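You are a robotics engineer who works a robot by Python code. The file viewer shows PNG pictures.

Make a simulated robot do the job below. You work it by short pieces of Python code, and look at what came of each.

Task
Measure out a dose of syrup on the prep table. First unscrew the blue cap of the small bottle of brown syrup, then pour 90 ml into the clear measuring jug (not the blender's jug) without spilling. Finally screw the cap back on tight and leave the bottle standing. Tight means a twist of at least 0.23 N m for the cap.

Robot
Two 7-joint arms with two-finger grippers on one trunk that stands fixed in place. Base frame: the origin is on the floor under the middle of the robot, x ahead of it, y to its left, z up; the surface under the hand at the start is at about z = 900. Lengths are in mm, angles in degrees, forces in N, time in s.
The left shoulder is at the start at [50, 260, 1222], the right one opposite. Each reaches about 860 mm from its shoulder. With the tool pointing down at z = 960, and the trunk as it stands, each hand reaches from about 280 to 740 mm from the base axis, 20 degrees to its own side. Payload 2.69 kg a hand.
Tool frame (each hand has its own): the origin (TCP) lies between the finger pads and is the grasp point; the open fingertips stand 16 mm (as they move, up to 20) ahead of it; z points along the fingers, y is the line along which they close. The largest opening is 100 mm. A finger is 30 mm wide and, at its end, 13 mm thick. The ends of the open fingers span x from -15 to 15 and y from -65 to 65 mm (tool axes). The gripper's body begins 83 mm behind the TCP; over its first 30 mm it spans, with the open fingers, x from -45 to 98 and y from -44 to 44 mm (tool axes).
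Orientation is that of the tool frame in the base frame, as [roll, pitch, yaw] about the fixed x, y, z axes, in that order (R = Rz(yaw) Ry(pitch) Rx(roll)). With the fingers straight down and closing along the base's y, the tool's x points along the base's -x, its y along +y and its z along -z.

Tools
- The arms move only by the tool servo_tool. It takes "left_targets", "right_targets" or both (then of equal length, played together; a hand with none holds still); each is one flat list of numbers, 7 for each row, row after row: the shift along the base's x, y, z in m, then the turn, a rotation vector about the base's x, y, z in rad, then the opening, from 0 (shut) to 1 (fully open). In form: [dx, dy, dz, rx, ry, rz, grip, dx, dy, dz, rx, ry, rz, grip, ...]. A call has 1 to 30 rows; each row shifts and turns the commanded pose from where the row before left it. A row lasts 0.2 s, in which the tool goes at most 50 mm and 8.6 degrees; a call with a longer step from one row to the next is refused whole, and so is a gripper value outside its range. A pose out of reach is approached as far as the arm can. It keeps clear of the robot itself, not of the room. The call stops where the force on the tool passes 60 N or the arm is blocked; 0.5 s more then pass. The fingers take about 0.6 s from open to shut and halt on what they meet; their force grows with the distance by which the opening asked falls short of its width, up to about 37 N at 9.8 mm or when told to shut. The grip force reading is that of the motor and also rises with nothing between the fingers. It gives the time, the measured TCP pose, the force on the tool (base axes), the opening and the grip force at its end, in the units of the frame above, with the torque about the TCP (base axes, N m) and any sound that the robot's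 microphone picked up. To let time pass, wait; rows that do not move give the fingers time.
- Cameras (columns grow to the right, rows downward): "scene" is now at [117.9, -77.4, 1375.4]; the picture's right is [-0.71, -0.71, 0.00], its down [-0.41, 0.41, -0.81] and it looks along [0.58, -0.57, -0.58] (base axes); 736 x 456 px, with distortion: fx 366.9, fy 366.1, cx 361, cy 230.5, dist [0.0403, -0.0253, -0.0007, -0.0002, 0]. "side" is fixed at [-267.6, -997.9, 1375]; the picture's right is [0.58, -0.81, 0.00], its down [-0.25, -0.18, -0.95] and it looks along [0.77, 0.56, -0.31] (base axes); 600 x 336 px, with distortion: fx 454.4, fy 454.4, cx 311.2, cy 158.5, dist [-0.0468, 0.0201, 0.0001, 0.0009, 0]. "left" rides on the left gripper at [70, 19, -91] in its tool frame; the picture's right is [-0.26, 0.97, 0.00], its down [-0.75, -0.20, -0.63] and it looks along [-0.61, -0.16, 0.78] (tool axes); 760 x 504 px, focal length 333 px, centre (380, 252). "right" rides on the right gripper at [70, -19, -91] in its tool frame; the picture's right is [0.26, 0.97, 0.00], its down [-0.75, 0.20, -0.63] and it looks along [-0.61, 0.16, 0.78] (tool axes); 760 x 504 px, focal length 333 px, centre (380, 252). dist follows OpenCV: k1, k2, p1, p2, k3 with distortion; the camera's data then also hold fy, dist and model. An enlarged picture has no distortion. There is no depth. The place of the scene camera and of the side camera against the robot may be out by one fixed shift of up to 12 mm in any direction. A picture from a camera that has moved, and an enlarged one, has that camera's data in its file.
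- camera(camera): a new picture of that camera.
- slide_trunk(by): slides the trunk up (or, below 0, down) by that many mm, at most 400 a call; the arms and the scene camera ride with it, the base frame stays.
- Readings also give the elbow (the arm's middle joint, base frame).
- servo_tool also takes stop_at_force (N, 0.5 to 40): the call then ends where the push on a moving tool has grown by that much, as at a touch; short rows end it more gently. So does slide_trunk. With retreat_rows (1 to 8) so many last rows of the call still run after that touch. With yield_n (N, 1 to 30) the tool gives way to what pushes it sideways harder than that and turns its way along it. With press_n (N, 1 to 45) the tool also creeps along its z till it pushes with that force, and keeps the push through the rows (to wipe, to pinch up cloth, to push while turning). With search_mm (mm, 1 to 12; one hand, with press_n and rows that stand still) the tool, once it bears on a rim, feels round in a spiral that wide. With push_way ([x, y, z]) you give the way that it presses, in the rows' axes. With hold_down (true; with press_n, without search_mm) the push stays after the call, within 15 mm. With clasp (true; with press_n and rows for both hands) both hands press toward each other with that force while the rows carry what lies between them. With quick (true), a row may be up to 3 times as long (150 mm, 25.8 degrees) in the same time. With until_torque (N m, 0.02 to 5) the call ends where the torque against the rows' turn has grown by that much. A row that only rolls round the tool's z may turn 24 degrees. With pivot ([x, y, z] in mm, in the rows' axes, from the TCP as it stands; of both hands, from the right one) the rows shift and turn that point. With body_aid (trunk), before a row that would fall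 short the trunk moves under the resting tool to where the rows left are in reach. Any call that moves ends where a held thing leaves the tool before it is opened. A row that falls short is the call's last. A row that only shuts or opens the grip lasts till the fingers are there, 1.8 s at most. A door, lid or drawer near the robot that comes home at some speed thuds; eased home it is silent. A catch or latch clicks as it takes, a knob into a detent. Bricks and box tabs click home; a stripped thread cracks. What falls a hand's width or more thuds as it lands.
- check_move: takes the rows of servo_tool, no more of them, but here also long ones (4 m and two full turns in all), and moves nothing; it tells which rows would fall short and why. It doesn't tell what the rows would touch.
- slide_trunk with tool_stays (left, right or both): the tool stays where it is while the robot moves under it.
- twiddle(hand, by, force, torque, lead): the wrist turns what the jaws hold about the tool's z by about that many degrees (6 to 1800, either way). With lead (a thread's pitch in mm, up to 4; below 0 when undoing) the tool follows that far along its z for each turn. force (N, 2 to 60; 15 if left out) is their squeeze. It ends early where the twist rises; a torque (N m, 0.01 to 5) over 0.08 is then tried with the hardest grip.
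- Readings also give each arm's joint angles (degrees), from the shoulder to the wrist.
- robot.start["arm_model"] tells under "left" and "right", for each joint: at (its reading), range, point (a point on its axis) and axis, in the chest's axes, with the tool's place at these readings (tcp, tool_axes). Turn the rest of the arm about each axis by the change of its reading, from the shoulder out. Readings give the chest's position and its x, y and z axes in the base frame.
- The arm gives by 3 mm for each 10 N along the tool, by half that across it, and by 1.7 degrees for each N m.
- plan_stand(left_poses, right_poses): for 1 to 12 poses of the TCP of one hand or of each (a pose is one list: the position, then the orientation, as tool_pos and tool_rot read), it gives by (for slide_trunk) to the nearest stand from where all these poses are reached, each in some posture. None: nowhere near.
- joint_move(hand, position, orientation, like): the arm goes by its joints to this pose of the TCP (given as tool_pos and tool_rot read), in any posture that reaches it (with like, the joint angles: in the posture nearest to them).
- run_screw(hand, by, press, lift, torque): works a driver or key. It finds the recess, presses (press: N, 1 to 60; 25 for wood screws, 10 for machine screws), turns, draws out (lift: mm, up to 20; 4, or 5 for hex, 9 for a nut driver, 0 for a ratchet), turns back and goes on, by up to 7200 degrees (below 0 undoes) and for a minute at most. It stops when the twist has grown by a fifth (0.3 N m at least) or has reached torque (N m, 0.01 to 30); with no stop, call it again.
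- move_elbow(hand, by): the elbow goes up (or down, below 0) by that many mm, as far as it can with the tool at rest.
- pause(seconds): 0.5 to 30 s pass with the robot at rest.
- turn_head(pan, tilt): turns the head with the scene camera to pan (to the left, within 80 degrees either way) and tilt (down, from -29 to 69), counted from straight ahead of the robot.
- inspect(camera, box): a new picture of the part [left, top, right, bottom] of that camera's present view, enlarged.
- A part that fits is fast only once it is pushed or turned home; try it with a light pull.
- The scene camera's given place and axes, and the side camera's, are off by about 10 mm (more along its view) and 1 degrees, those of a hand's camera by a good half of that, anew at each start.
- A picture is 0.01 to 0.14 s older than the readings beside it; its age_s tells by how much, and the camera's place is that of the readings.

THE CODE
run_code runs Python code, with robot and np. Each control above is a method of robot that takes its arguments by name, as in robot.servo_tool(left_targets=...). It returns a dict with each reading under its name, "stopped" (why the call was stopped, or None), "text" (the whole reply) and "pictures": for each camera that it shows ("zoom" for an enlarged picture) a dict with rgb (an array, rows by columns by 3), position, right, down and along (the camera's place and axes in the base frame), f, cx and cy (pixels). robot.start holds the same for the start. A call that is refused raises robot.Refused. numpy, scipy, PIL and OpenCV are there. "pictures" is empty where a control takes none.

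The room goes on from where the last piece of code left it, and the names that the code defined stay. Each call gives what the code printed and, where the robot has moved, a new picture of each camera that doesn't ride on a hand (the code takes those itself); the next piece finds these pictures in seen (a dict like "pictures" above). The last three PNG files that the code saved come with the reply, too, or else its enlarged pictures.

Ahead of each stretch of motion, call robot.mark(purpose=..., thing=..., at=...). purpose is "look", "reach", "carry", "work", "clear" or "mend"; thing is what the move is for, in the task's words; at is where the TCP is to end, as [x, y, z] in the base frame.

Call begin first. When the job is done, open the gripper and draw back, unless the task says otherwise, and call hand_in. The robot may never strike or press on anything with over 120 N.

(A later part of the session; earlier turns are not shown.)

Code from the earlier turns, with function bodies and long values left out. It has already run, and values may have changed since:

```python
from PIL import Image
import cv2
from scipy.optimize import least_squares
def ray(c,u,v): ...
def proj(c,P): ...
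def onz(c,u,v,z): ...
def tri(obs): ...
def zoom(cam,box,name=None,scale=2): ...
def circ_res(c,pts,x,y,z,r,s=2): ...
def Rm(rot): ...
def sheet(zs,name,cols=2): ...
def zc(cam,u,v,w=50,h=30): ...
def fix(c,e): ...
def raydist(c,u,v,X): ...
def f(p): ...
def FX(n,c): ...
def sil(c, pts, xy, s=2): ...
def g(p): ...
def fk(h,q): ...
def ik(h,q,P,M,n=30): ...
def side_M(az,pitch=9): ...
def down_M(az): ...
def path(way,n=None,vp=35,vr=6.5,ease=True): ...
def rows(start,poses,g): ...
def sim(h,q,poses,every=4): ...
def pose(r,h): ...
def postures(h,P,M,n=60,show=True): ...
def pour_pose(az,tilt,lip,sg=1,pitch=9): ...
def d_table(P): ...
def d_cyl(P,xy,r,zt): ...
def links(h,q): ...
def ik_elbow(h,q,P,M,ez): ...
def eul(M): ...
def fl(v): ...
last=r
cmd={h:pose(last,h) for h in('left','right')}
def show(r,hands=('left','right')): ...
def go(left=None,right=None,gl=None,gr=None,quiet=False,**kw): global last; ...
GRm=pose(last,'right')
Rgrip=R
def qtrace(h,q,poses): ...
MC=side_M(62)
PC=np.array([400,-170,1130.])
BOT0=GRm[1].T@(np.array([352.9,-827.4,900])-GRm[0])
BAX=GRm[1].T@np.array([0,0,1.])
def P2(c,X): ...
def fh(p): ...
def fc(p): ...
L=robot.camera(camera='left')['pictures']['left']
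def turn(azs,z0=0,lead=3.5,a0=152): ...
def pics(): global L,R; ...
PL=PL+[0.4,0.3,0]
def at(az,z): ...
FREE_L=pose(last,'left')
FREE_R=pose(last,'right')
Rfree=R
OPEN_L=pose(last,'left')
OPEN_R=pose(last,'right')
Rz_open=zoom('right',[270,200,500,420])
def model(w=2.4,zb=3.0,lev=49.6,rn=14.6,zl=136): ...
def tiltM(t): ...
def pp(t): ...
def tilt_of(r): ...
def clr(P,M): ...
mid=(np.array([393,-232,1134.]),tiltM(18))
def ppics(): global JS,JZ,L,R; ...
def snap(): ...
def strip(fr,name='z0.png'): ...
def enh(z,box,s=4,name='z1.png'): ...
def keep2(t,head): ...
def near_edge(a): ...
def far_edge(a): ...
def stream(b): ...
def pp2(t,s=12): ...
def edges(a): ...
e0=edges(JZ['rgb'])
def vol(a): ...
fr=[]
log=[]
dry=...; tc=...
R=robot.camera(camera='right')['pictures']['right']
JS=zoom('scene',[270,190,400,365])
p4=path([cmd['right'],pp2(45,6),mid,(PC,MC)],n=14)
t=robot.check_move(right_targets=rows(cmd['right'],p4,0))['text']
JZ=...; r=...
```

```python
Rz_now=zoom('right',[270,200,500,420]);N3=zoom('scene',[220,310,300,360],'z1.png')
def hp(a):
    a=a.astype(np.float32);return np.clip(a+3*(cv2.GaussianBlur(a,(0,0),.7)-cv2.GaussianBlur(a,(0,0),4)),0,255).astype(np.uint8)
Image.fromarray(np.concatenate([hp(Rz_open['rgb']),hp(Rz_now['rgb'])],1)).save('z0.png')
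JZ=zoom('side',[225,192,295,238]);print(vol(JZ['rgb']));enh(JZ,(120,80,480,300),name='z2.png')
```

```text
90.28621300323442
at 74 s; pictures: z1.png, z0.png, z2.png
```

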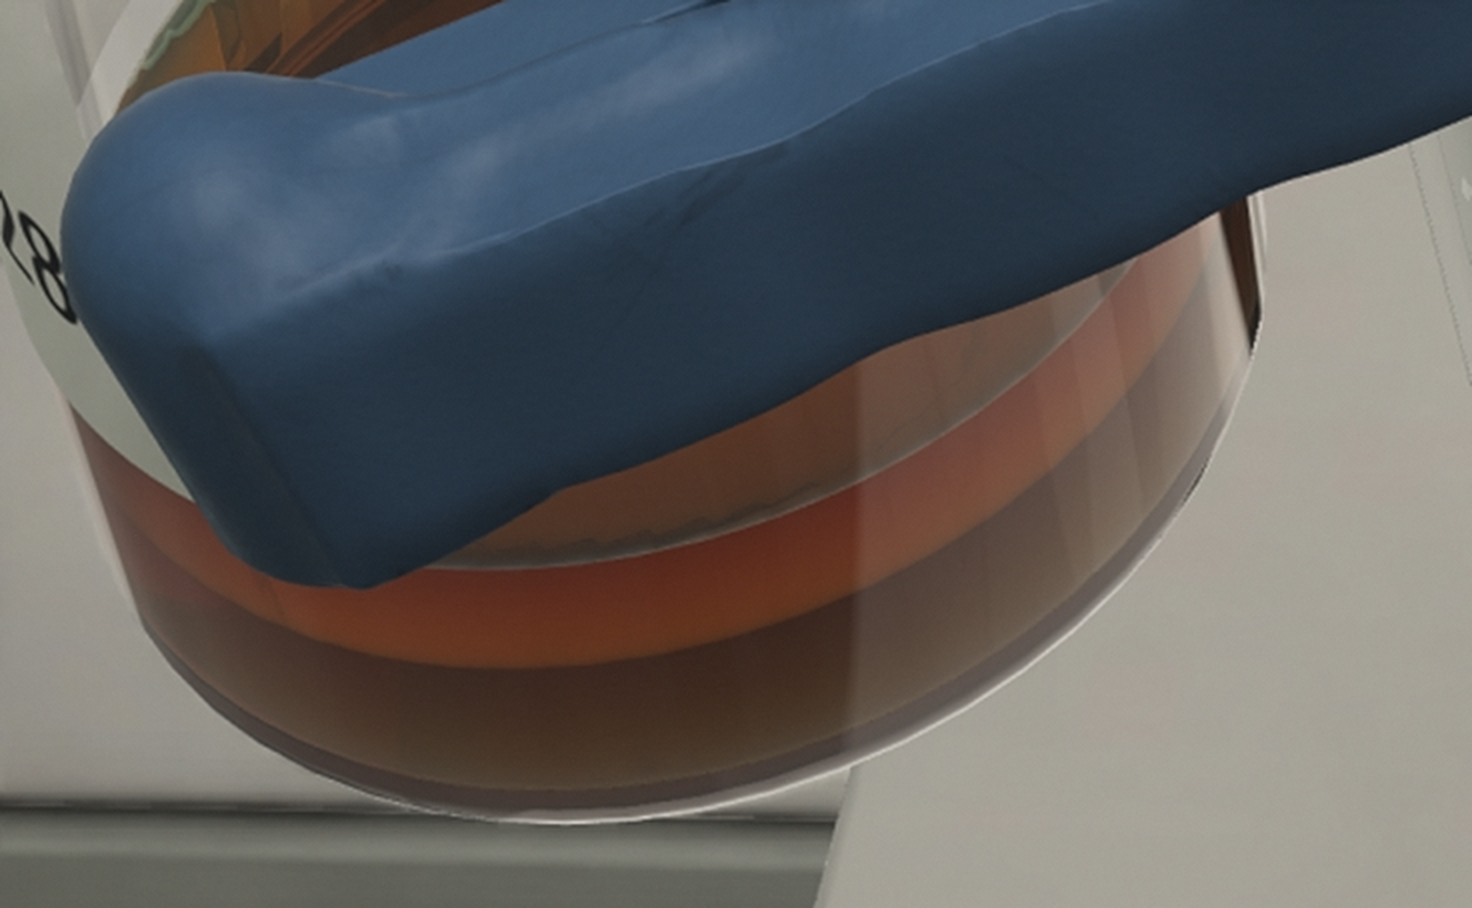

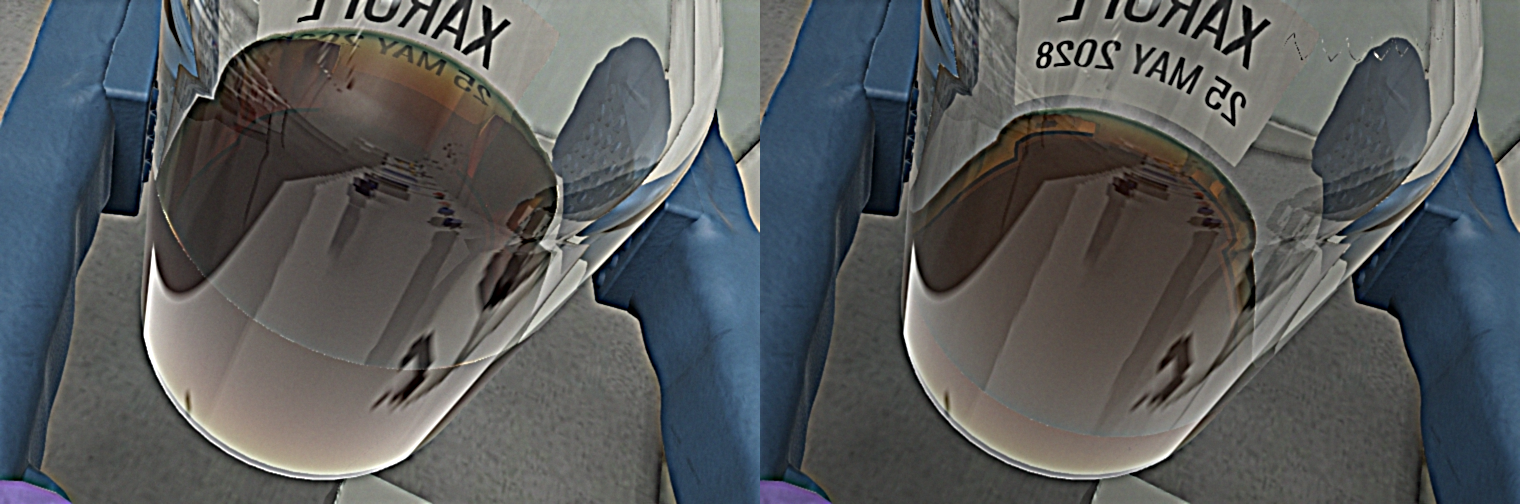

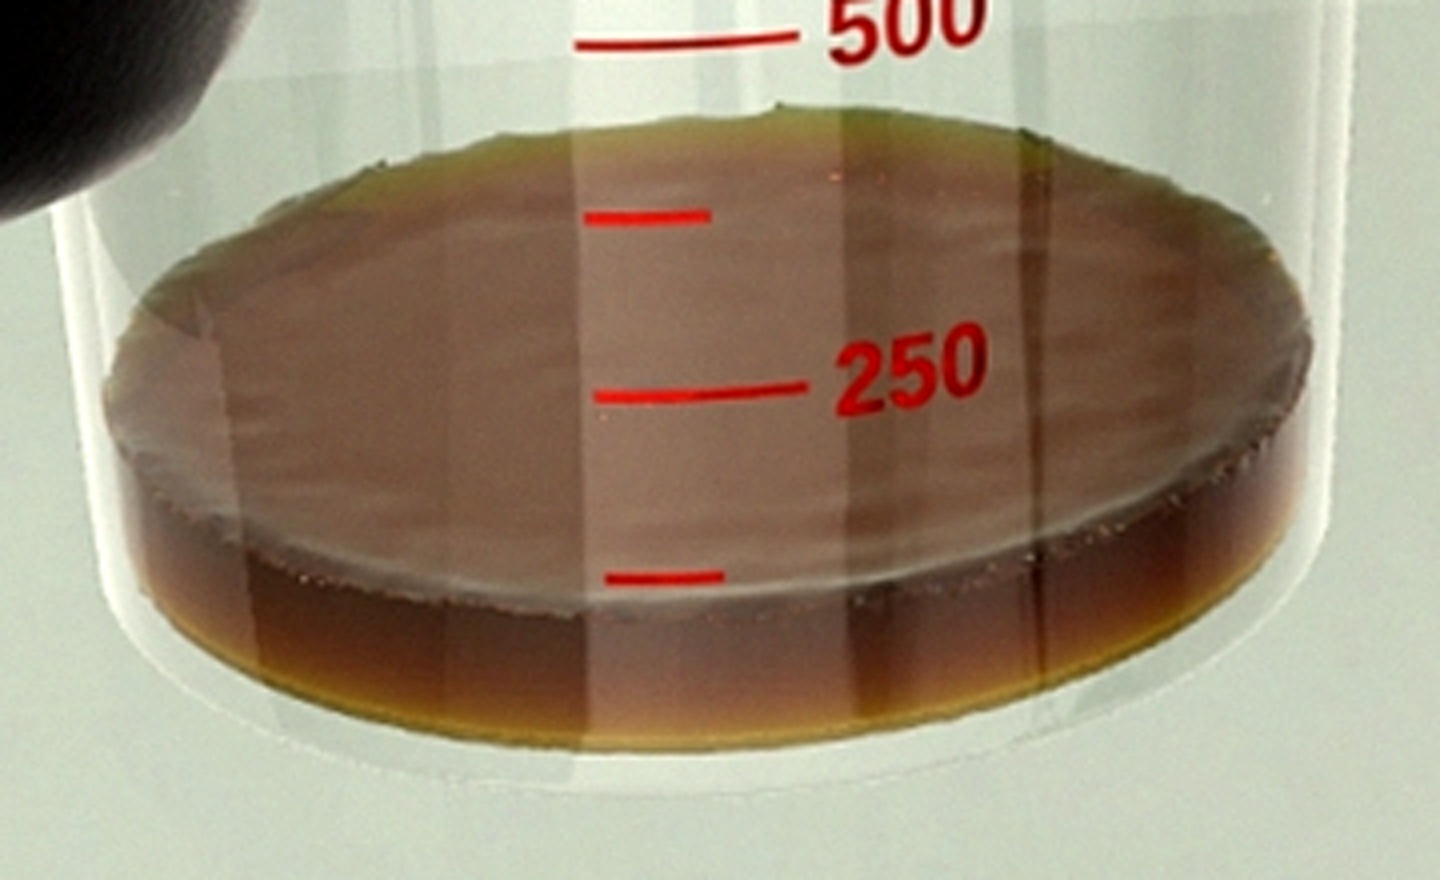

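```python
def hcyl(c,pts,TM,s=1,rad=35):
    T,M=TM;b0=T+M@BOT0;ax=M@BAX;o=[]
    for u,v in pts:
        p,d=ray(c,(u+.5)/s-.5,(v+.5)/s-.5);w=p-b0;wp=w-ax*(w@ax);dp=d-ax*(d@ax)
        A_=dp@dp;B_=wp@dp;C_=wp@wp-rad**2;t=(-B_-np.sqrt(B_*B_-A_*C_))/A_;o.append((w+t*d)@ax)
    return np.array(o)
NOW_R=pose(last,'right')
h0=hcyl(FX('right',Rz_open),[(245,316),(300,345),(366,364),(440,369)],OPEN_R)
h1_=hcyl(FX('right',Rz_now),[(985-760,390),(1040-760,419),(1100-760,435),(1150-760,436)],NOW_R)
h2_=hcyl(FX('scene',N3),[(500,569),(650,552),(860,479),(1000,392)],NOW_R,2)
hb=hcyl(FX('scene',N3),[(560,824),(700,811),(850,768),(1000,687)],NOW_R,2)
hl=hcyl(FX('scene',N3),[(560,790),(700,773),(850,730)],NOW_R,2)
print(h0,h1_,h2_,hb,hl,'poured',np.pi*32**2*(h0.mean()-h1_.mean())/1000)
nk=lambda TM:TM[0]+TM[1]@(BOT0+135*BAX)
print('neck shift',nk(NOW_R)-nk(FREE_R),nk(NOW_R)-nk(OPEN_R),FREE_L[0],OPEN_L[0],pose(last,'left')[0],PL)
```

```text
[52.85 53.85 54.66 54.81] [28.72 28.41 27.   24.9 ] [23.55 24.43 25.63 26.58] [-0.32  0.73  1.65  2.95] [3.03 4.23 4.98] poured 86.16238784236286
neck shift [1.67 1.19 1.42] [1.38 1.1  1.41] [ 395.3 -169.7 1212.2] [ 396.4 -171.5 1252.6] [ 396.3 -171.4 1252.6] [ 395.5 -170.7 1203.1]
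at 74 s; pictures: none, as the robot has not moved
```

```python
PL=PL+[1.5,1.2,1.4]
robot.mark(purpose='carry',thing='blue cap',at=fl(PL+[0,0,4]))
pt=[at(440,z) for z in(44,39,34,29,24.5,20,16,12,9,6.5,4.5,3,1.5,0.5)]
r=go(left=pt,gl=0,stop_at_force=6)
pics()
```

```text
t 75.8 stopped stopped in row 9 (left hand): the force on the tool changed by as much as was asked; the commanded pose now lies on the row's line, as far along as the tool got chest [0.1, 0.2, 1262.5]
  left tool_pos=[397.4, -169.7, 1222.1] tool_rot=[-180.0, 0.1, 80.0] force=[0.8, 0.4, 1.7] torque=[0.01, -0.05, -0.02] finger_gap=45.7 grip_force=36.4 joint angles=[130.9, -20.0, -110.4, 62.7, -39.5, 82.0, 151.5] elbow=[285.2, 128.6, 1457.0]
  right tool_pos=[398.8, -168.6, 1128.6] tool_rot=[-177.7, -80.6, 59.9] force=[-0.9, -2.2, -5.0] torque=[0.09, -0.06, 0.0] finger_gap=70.4 grip_force=35.6 joint angles=[16.2, 78.4, -33.8, 134.7, -44.7, 12.8, -66.4] elbow=[86.4, -581.5, 1191.9]
   ["left joints allow a turn about the tool's z of: [330.0, -10.0]", "stopped in row 9 (left hand): the force on the tool changed by as much as was asked; the commanded pose now lies on the row's line, as far along as the tool got"]
at 76 s; pictures: scene, side, z0.png
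```

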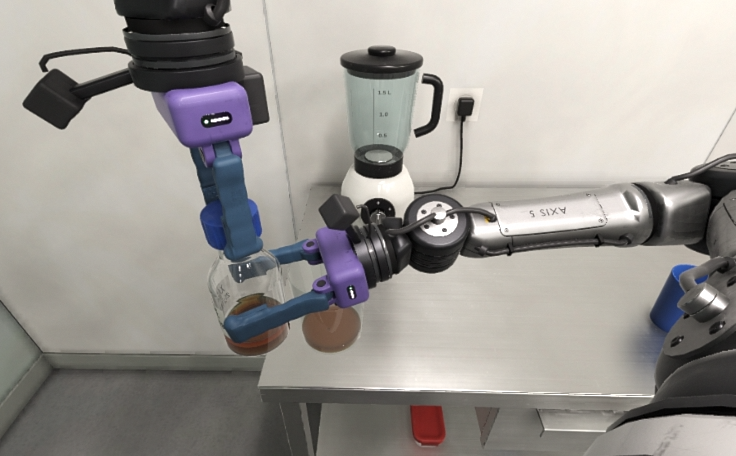

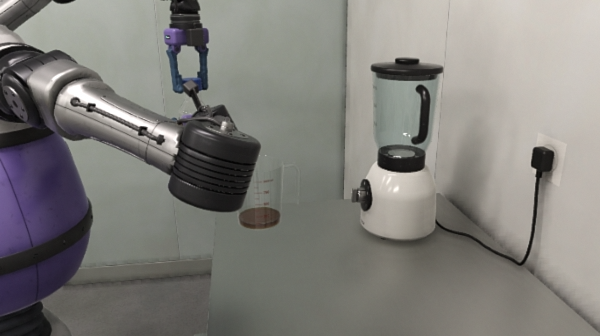

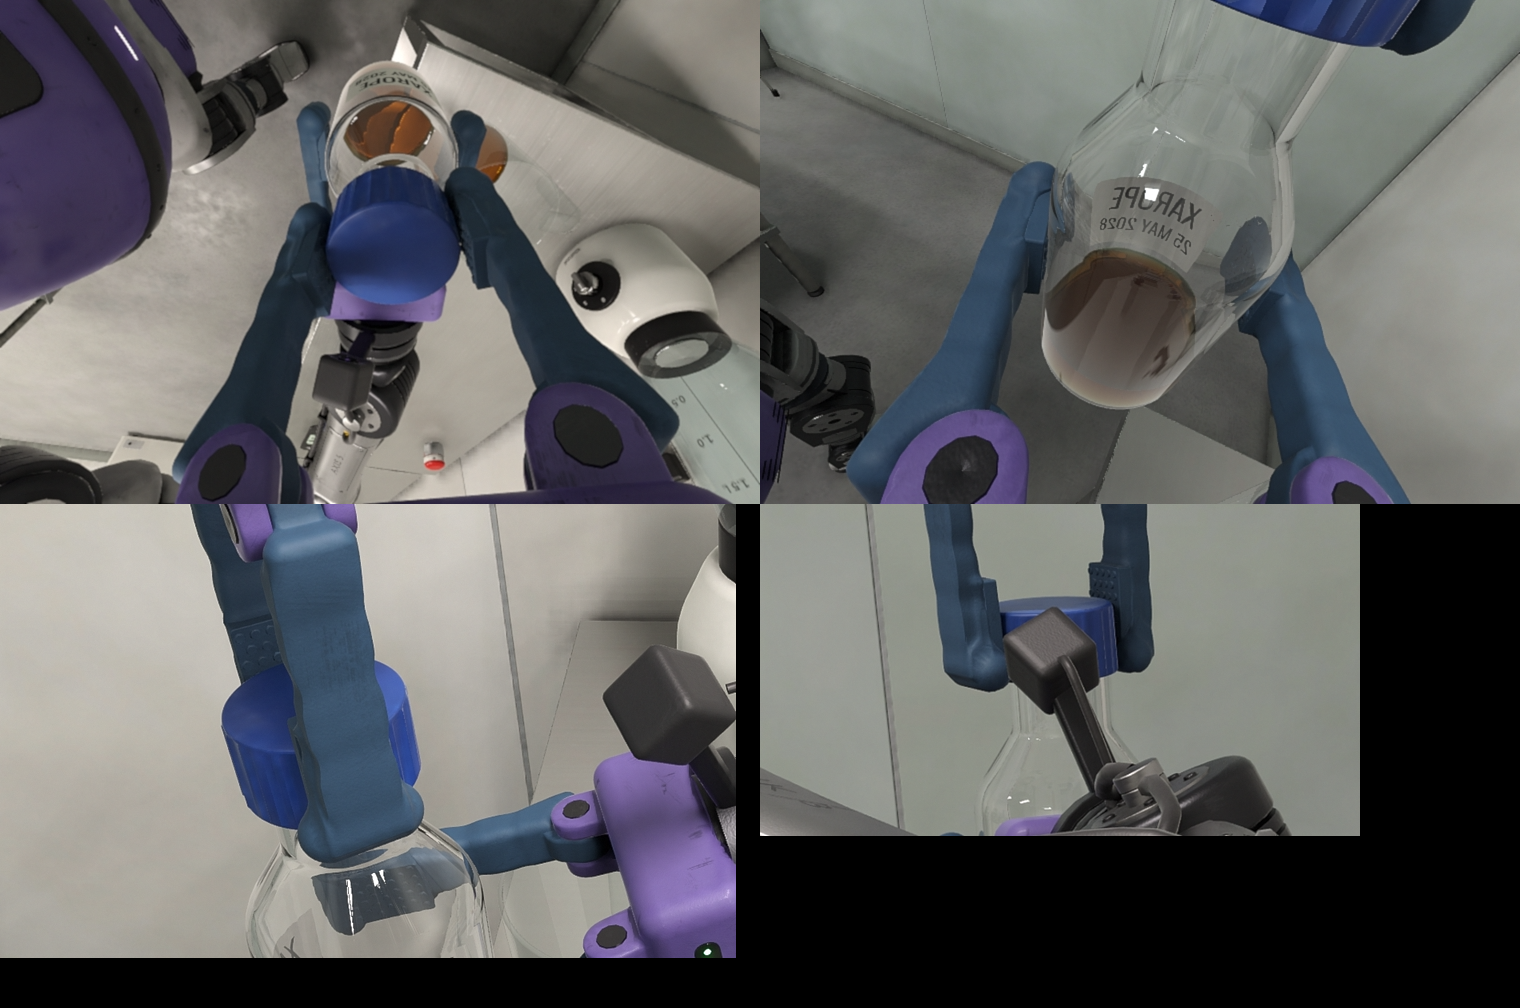

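```python
K1=zoom('side',[165,72,220,108],'z0.png');K2=zoom('scene',[190,200,280,275],'z1.png');K3=zoom('left',[325,130,460,220],'z2.png');Rhit=R;Lhit=L
```

```text
at 76 s; pictures: z0.png, z1.png, z2.png
```

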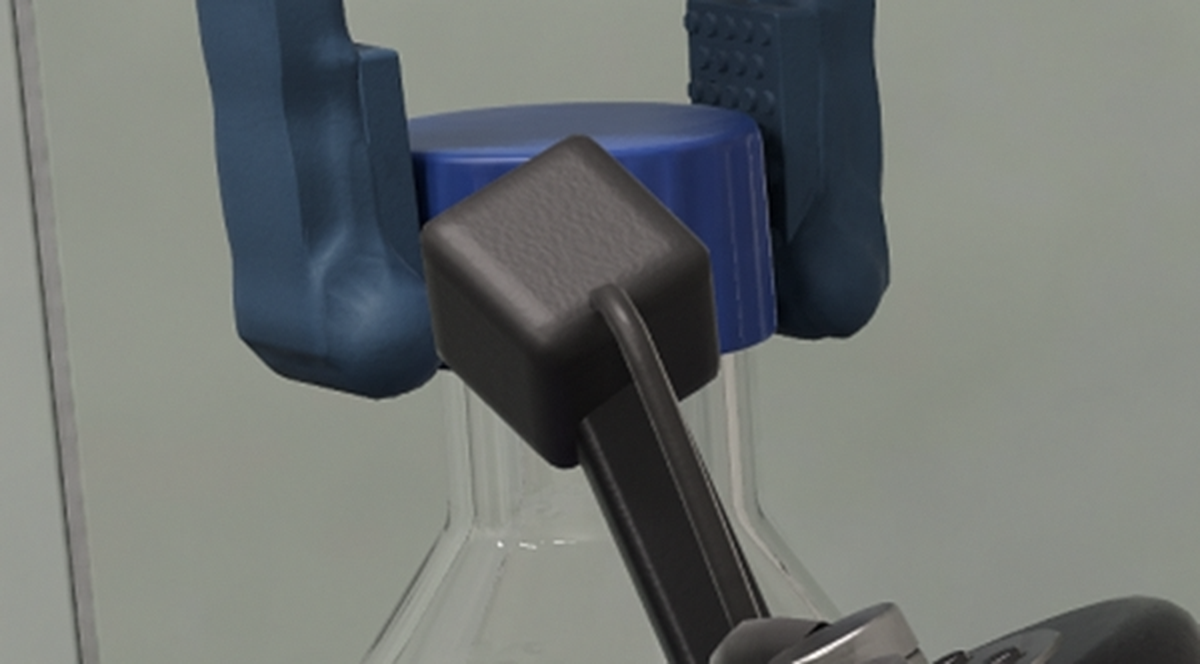

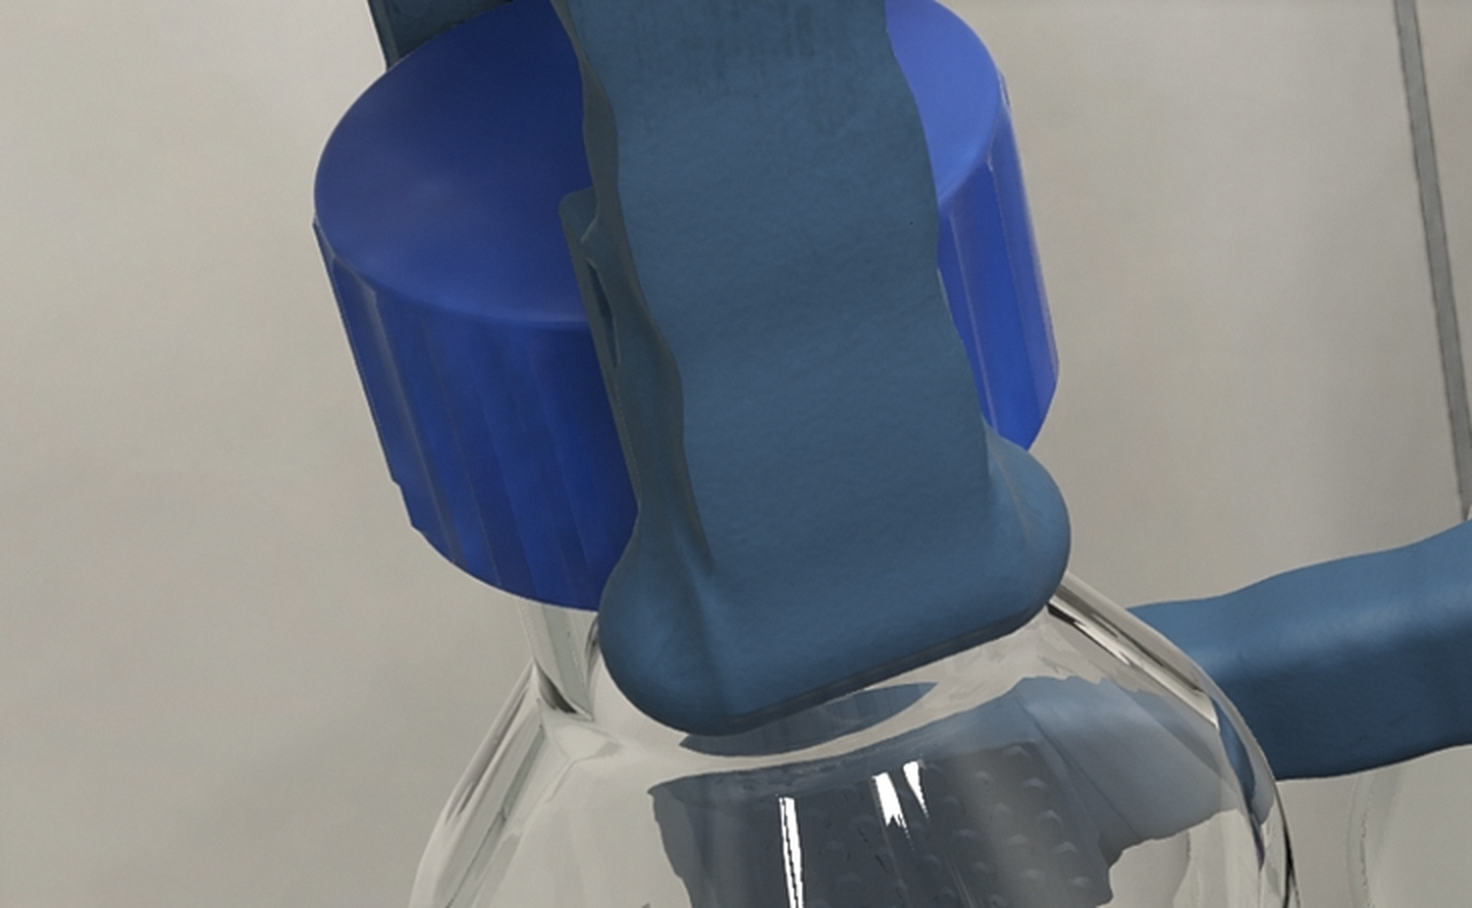

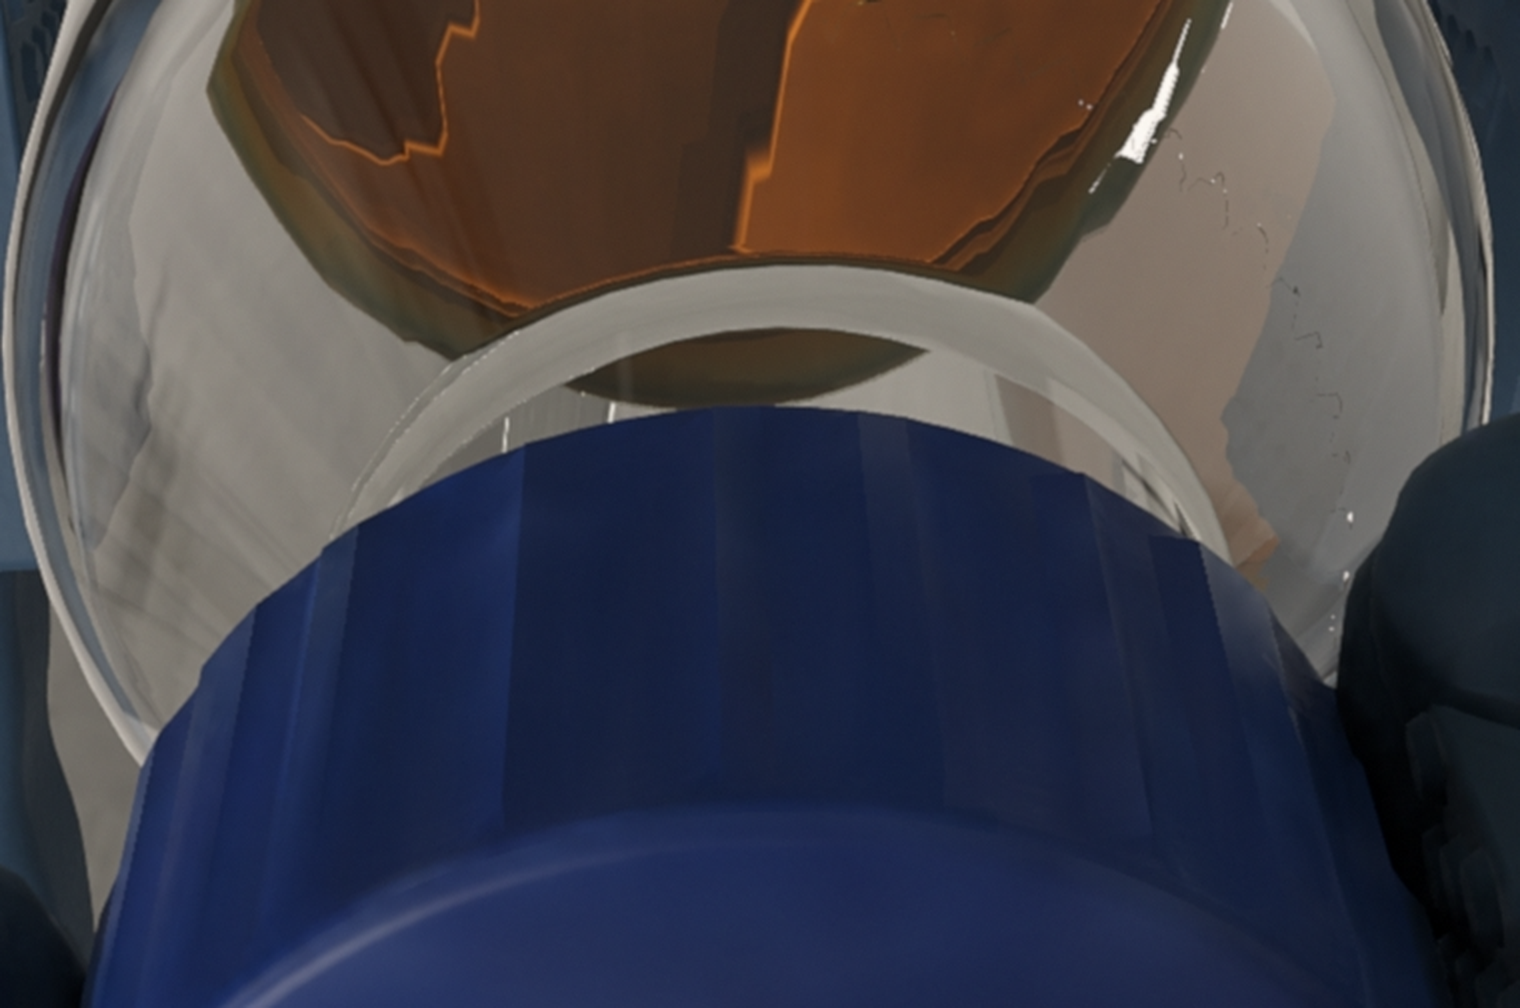

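```python
def blue_bottom(c,u0,u1,vmax):
    a=c['rgb'].astype(np.float32);m=(a[...,2]-a[...,1]);pts=[]
    for u in range(u0,u1,4):
        col=m[:vmax,u];idx=np.where(col>14)[0]
        if len(idx):
            i=idx.max();ref=np.median(col[max(0,i-6):max(1,i-2)])/2;k=np.where(col[:i+3]>ref)[0].max();pts.append((u,k+(col[k]-ref)/(col[k]-col[k+1])))
    return pts
def tool_cam(c,TM):
    T,M=TM;Bm=np.c_[np.cross([0,1,0],BAX),[0,1,0],BAX];W=M@Bm;o=T+M@BOT0;d=dict(c)
    d['position']=W.T@(c['position']-o)
    for k in('right','down','along'):d[k]=W.T@c[k]
    return d,W
cb,W=tool_cam(FX('right',Rgrip),GRm);W=tool_cam(FX('right',Rhit),pose(last,'right'))[1];print(W)
for nm,c,u0,u1,vm in(('closed',Rgrip,372,552,175),('free',Rfree,400,590,125),('hit',Rhit,462,630,60)):
    pts=blue_bottom(c,u0,u1,vm)
    t=least_squares(lambda p:circ_res(cb,pts,p[0],p[1],p[2],23.8,1),[0,0,120]);print(nm,t.x,np.std(t.fun))
    if nm=='hit':
        for z in(131,132,133,134,135):
            t=least_squares(lambda p:circ_res(cb,pts,p[0],p[1],z,23.8,1),[0,0]);print(z,t.x,np.std(t.fun))
k1,k2=FX('side',K1),FX('scene',K2)
cbs=[(412,524),(470,573),(530,600),(595,610),(1030,448),(1048,415)]
cts=[(315,190),(335,125),(400,60),(470,18),(335,258),(420,308),(560,326),(945,207),(990,150),(1000,80),(965,22)]
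t=least_squares(lambda p:np.r_[circ_res(k2,cbs,p[0],p[1],p[2],23.85),circ_res(k2,cts,p[0],p[1],p[2]+25.2,23.65),sil(k1,[(777,330),(763,140)],p[:2])[:,0]-23.8],[398,-170,1205]);print('cap bottom',t.x,np.std(t.fun))
t2=least_squares(lambda p:np.r_[sil(k1,[(442,372),(448,520),(749,352),(759,500)],p[:2])[:,0]-p[2],sil(k2,[(517,598),(531,655)],p[:2])[:,0]-p[2]],[398,-170,18.9]);print('neck',t2.x,t2.fun,sil(k1,[(448,523),(760,508)],t2.x[:2]),sil(k2,[(532,665)],t2.x[:2]))
Image.fromarray(cv2.resize(fr[0][1][40:240,40:240],None,fx=4,fy=4,interpolation=cv2.INTER_CUBIC)).save('z0.png')
```

```text
[[-0.47  0.88  0.01]
 [-0.88 -0.47  0.  ]
 [ 0.01 -0.01  1.  ]]
closed [  0.13   0.34 114.79] 0.04798342218521409
free [  3.09  -1.64 125.63] 0.1108712748737027
hit [102.17 -29.74 143.34] 3.82280193413698e-13
131 [ 8.01 25.75] 6.933345226566743
132 [-21.41   9.12] 2.210407434587411
133 [-14.75   5.65] 1.6414511744731284
134 [-8.05  2.16] 1.1345886990680882
135 [-1.31 -1.37] 0.7008066493563612
cap bottom [ 397.87 -169.29 1206.06] 0.33076321161963657
neck [ 399.6  -169.8    18.53] [-0.46  0.46  0.13 -0.13 -0.12  0.12] [[  19.03 1183.28]
 [  18.45 1183.14]] [[  18.79 1187.02]]
at 76 s; pictures: z0.png
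```

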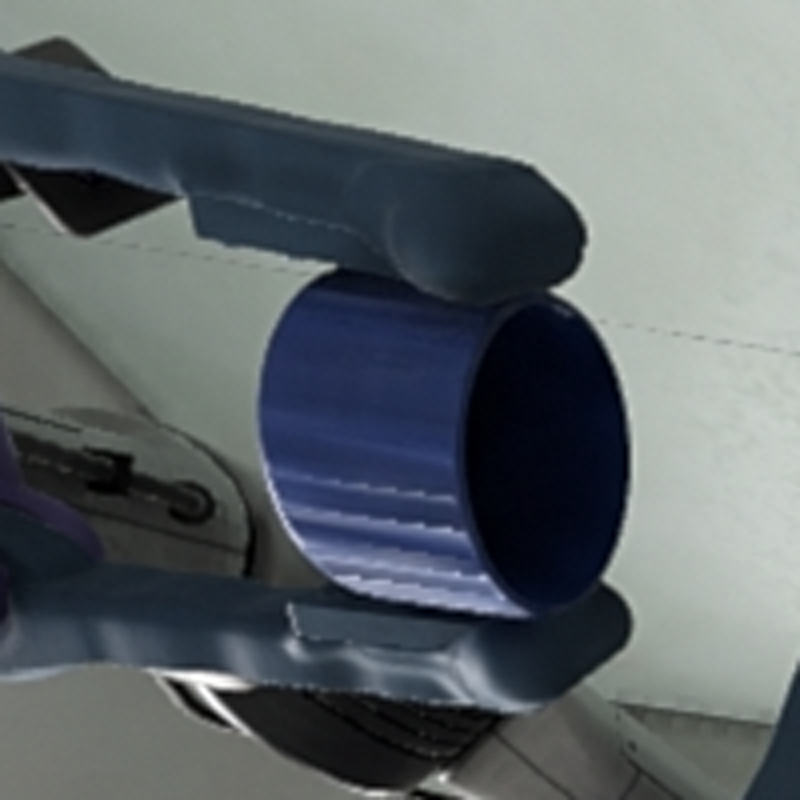

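```python
zh=1222.1-PL[2];cmd['left']=at(440,zh)
PL=PL+[1.5,-0.7,0]
robot.mark(purpose='mend',thing='blue cap',at=fl(PL+[0,0,zh+1]))
r=go(left=[at(440,zh+1)]*2,gl=0)
K1=zoom('side',[165,72,220,108],'z0.png');K2=zoom('scene',[190,200,280,275],'z1.png');K3=zoom('left',[325,130,460,220],'z2.png')
```

```text
t 76.2 stopped None chest [0.2, 0.1, 1262.5]
  left tool_pos=[398.4, -168.3, 1223.3] tool_rot=[-179.9, 0.2, 79.9] force=[-0.1, 0.8, -1.4] torque=[0.0, 0.02, 0.02] finger_gap=45.7 grip_force=36.1 joint angles=[130.8, -20.2, -110.4, 62.1, -39.4, 82.2, 151.2] elbow=[284.5, 128.9, 1455.1]
  right tool_pos=[398.9, -168.8, 1128.9] tool_rot=[-178.3, -80.4, 60.5] force=[-0.9, -0.8, -3.6] torque=[0.01, 0.02, 0.01] finger_gap=70.4 grip_force=36.0 joint angles=[16.6, 78.6, -34.1, 134.7, -45.0, 12.8, -66.0] elbow=[85.1, -579.6, 1193.0]
   ["left joints allow a turn about the tool's z of: [330.0, -10.0]"]
at 76 s; pictures: scene, side, z0.png, z1.png, z2.png
```

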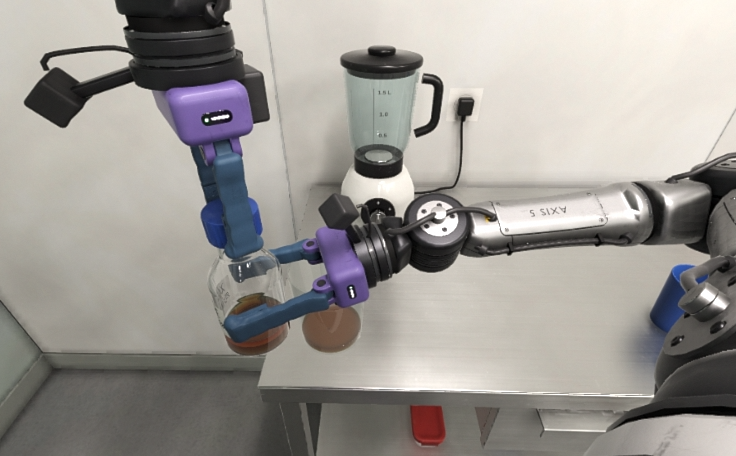

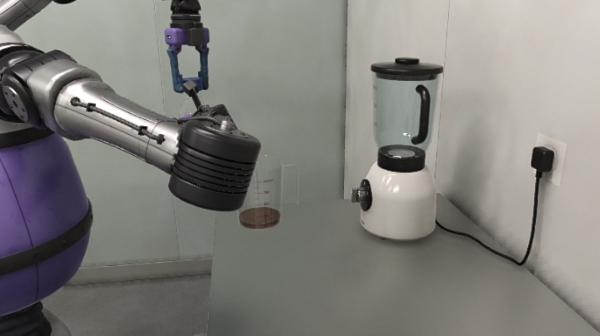

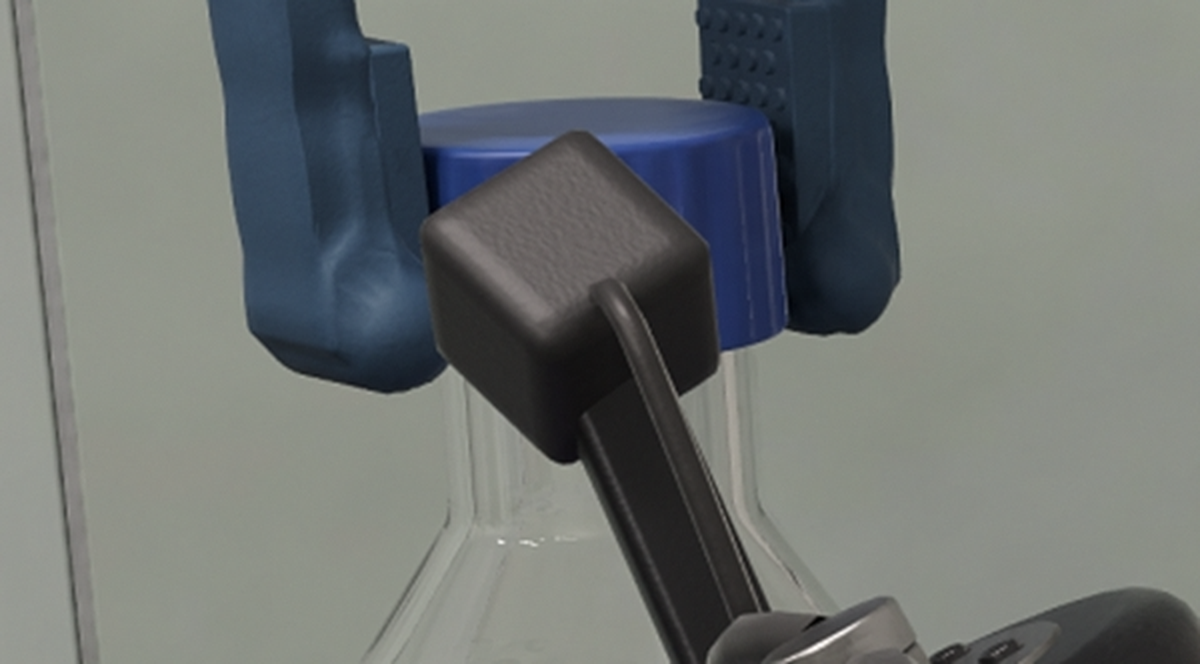

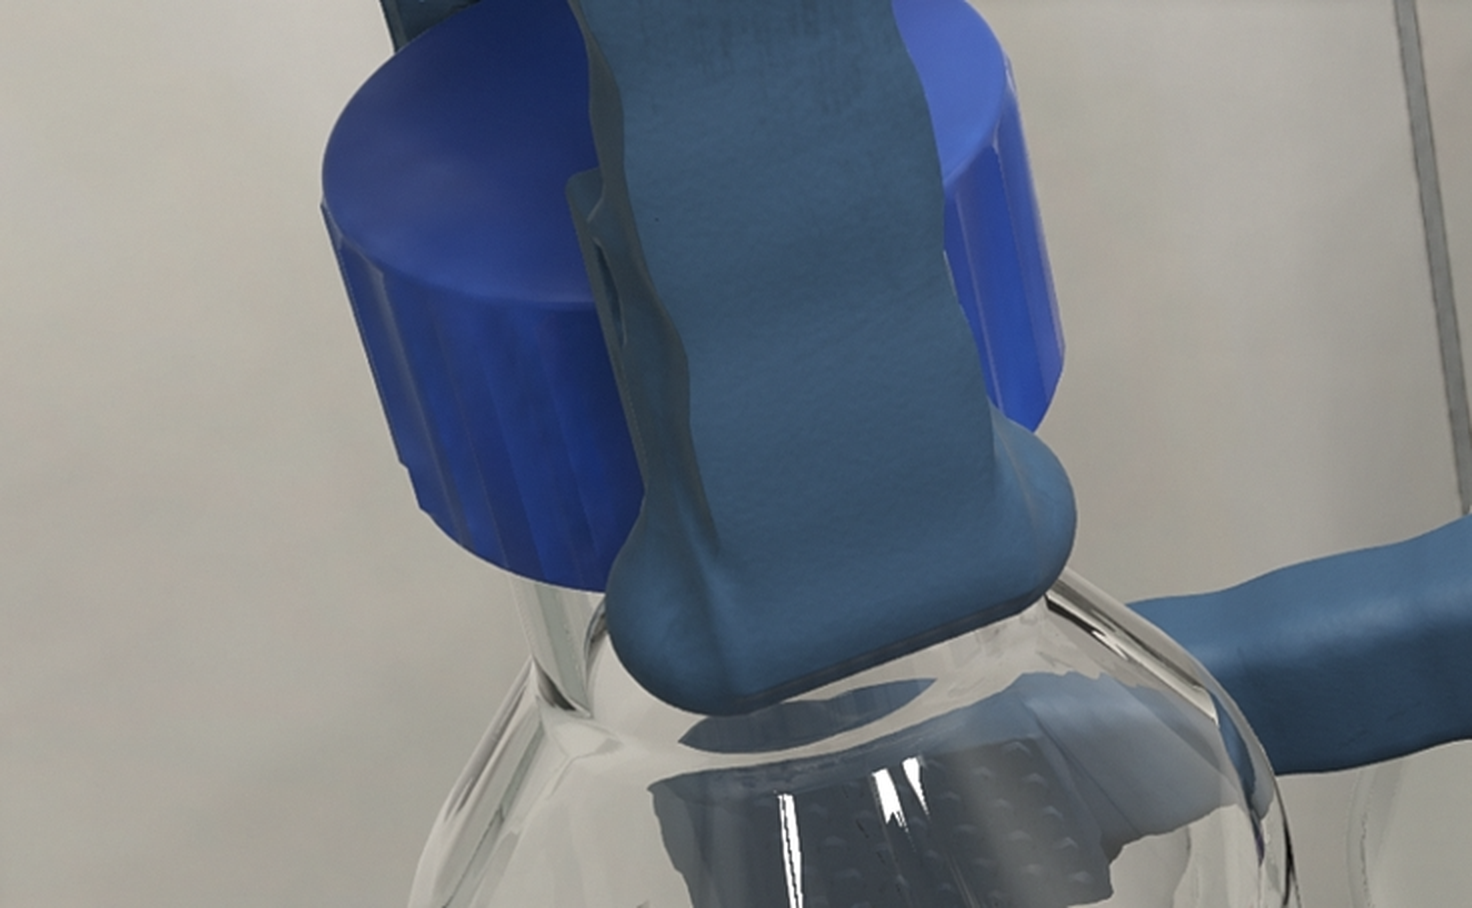

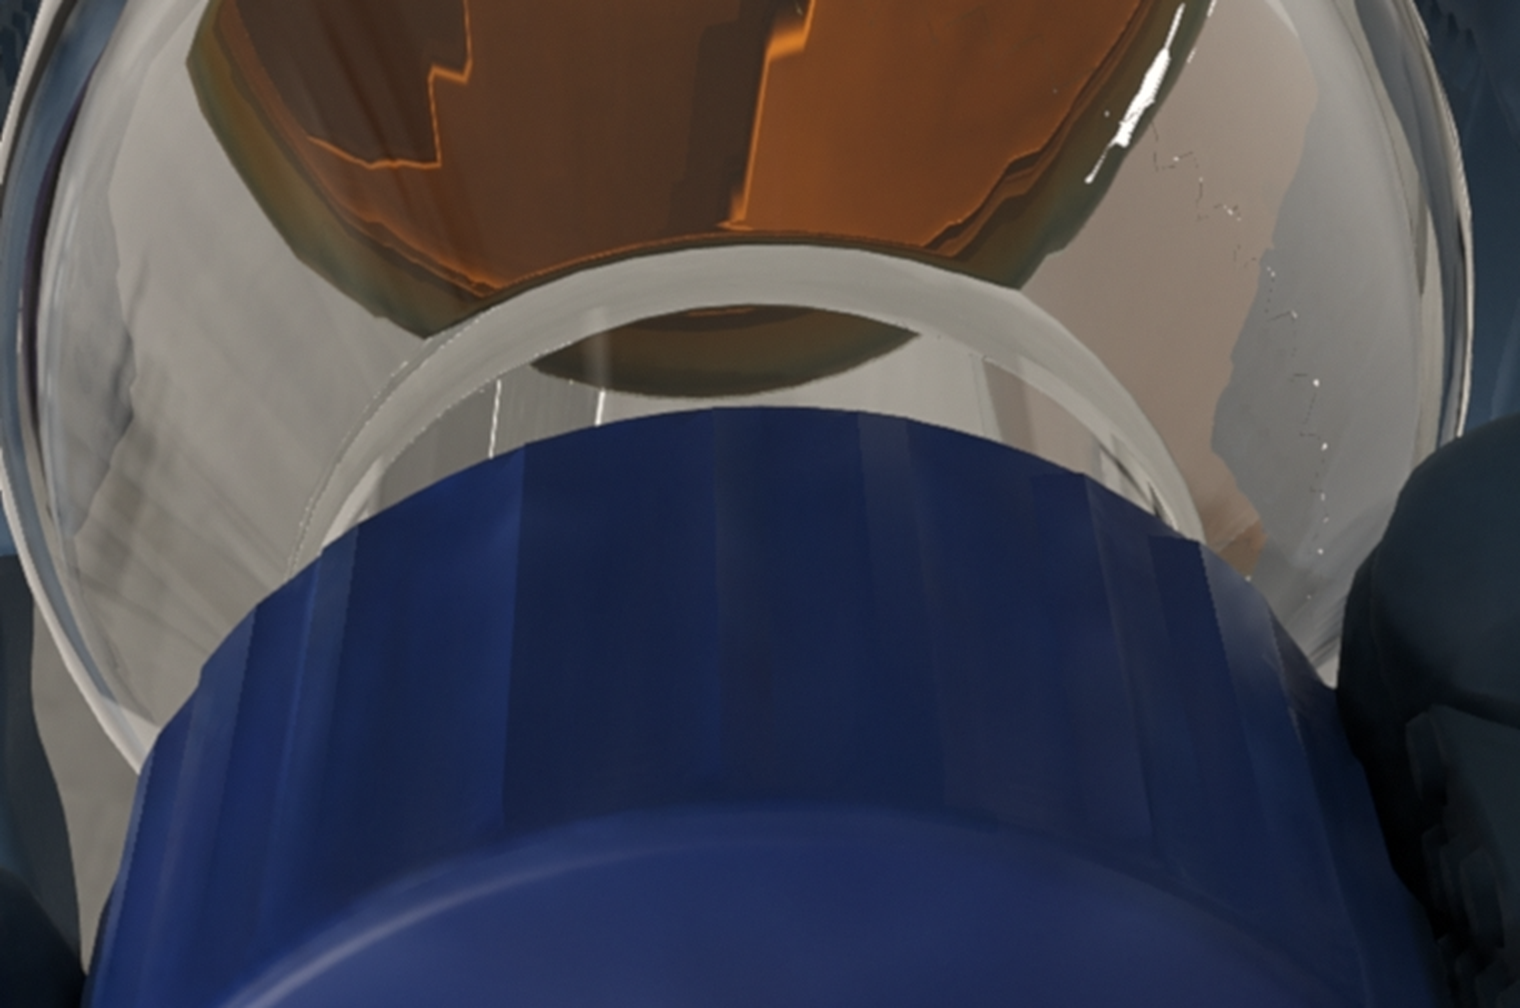

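```python
robot.mark(purpose='carry',thing='blue cap',at=fl(PL+[0,0,3]))
pt=[at(440,z) for z in np.linspace(zh-0.5,-1,10)]
r=go(left=pt,gl=0,stop_at_force=6)
pics();K1=zoom('side',[165,72,220,108],'z1.png')
```

```text
t 78.6 stopped None chest [0.1, 0.2, 1262.5]
  left tool_pos=[397.8, -169.0, 1205.7] tool_rot=[-179.8, 0.3, 79.8] force=[0.5, -0.9, 4.2] torque=[0.05, 0.13, 0.0] finger_gap=45.7 grip_force=35.9 joint angles=[129.6, -20.0, -111.3, 63.8, -40.0, 80.2, 151.8] elbow=[287.9, 129.9, 1451.6]
  right tool_pos=[398.4, -169.0, 1127.6] tool_rot=[-179.3, -80.4, 61.7] force=[0.1, 1.3, -7.5] torque=[-0.12, -0.13, 0.02] finger_gap=70.4 grip_force=35.9 joint angles=[16.5, 78.5, -34.3, 134.7, -45.3, 12.8, -66.2] elbow=[85.6, -580.6, 1193.9]
   ["left joints allow a turn about the tool's z of: [330.0, -20.0]"]
at 79 s; pictures: scene, side, z0.png, z1.png
```

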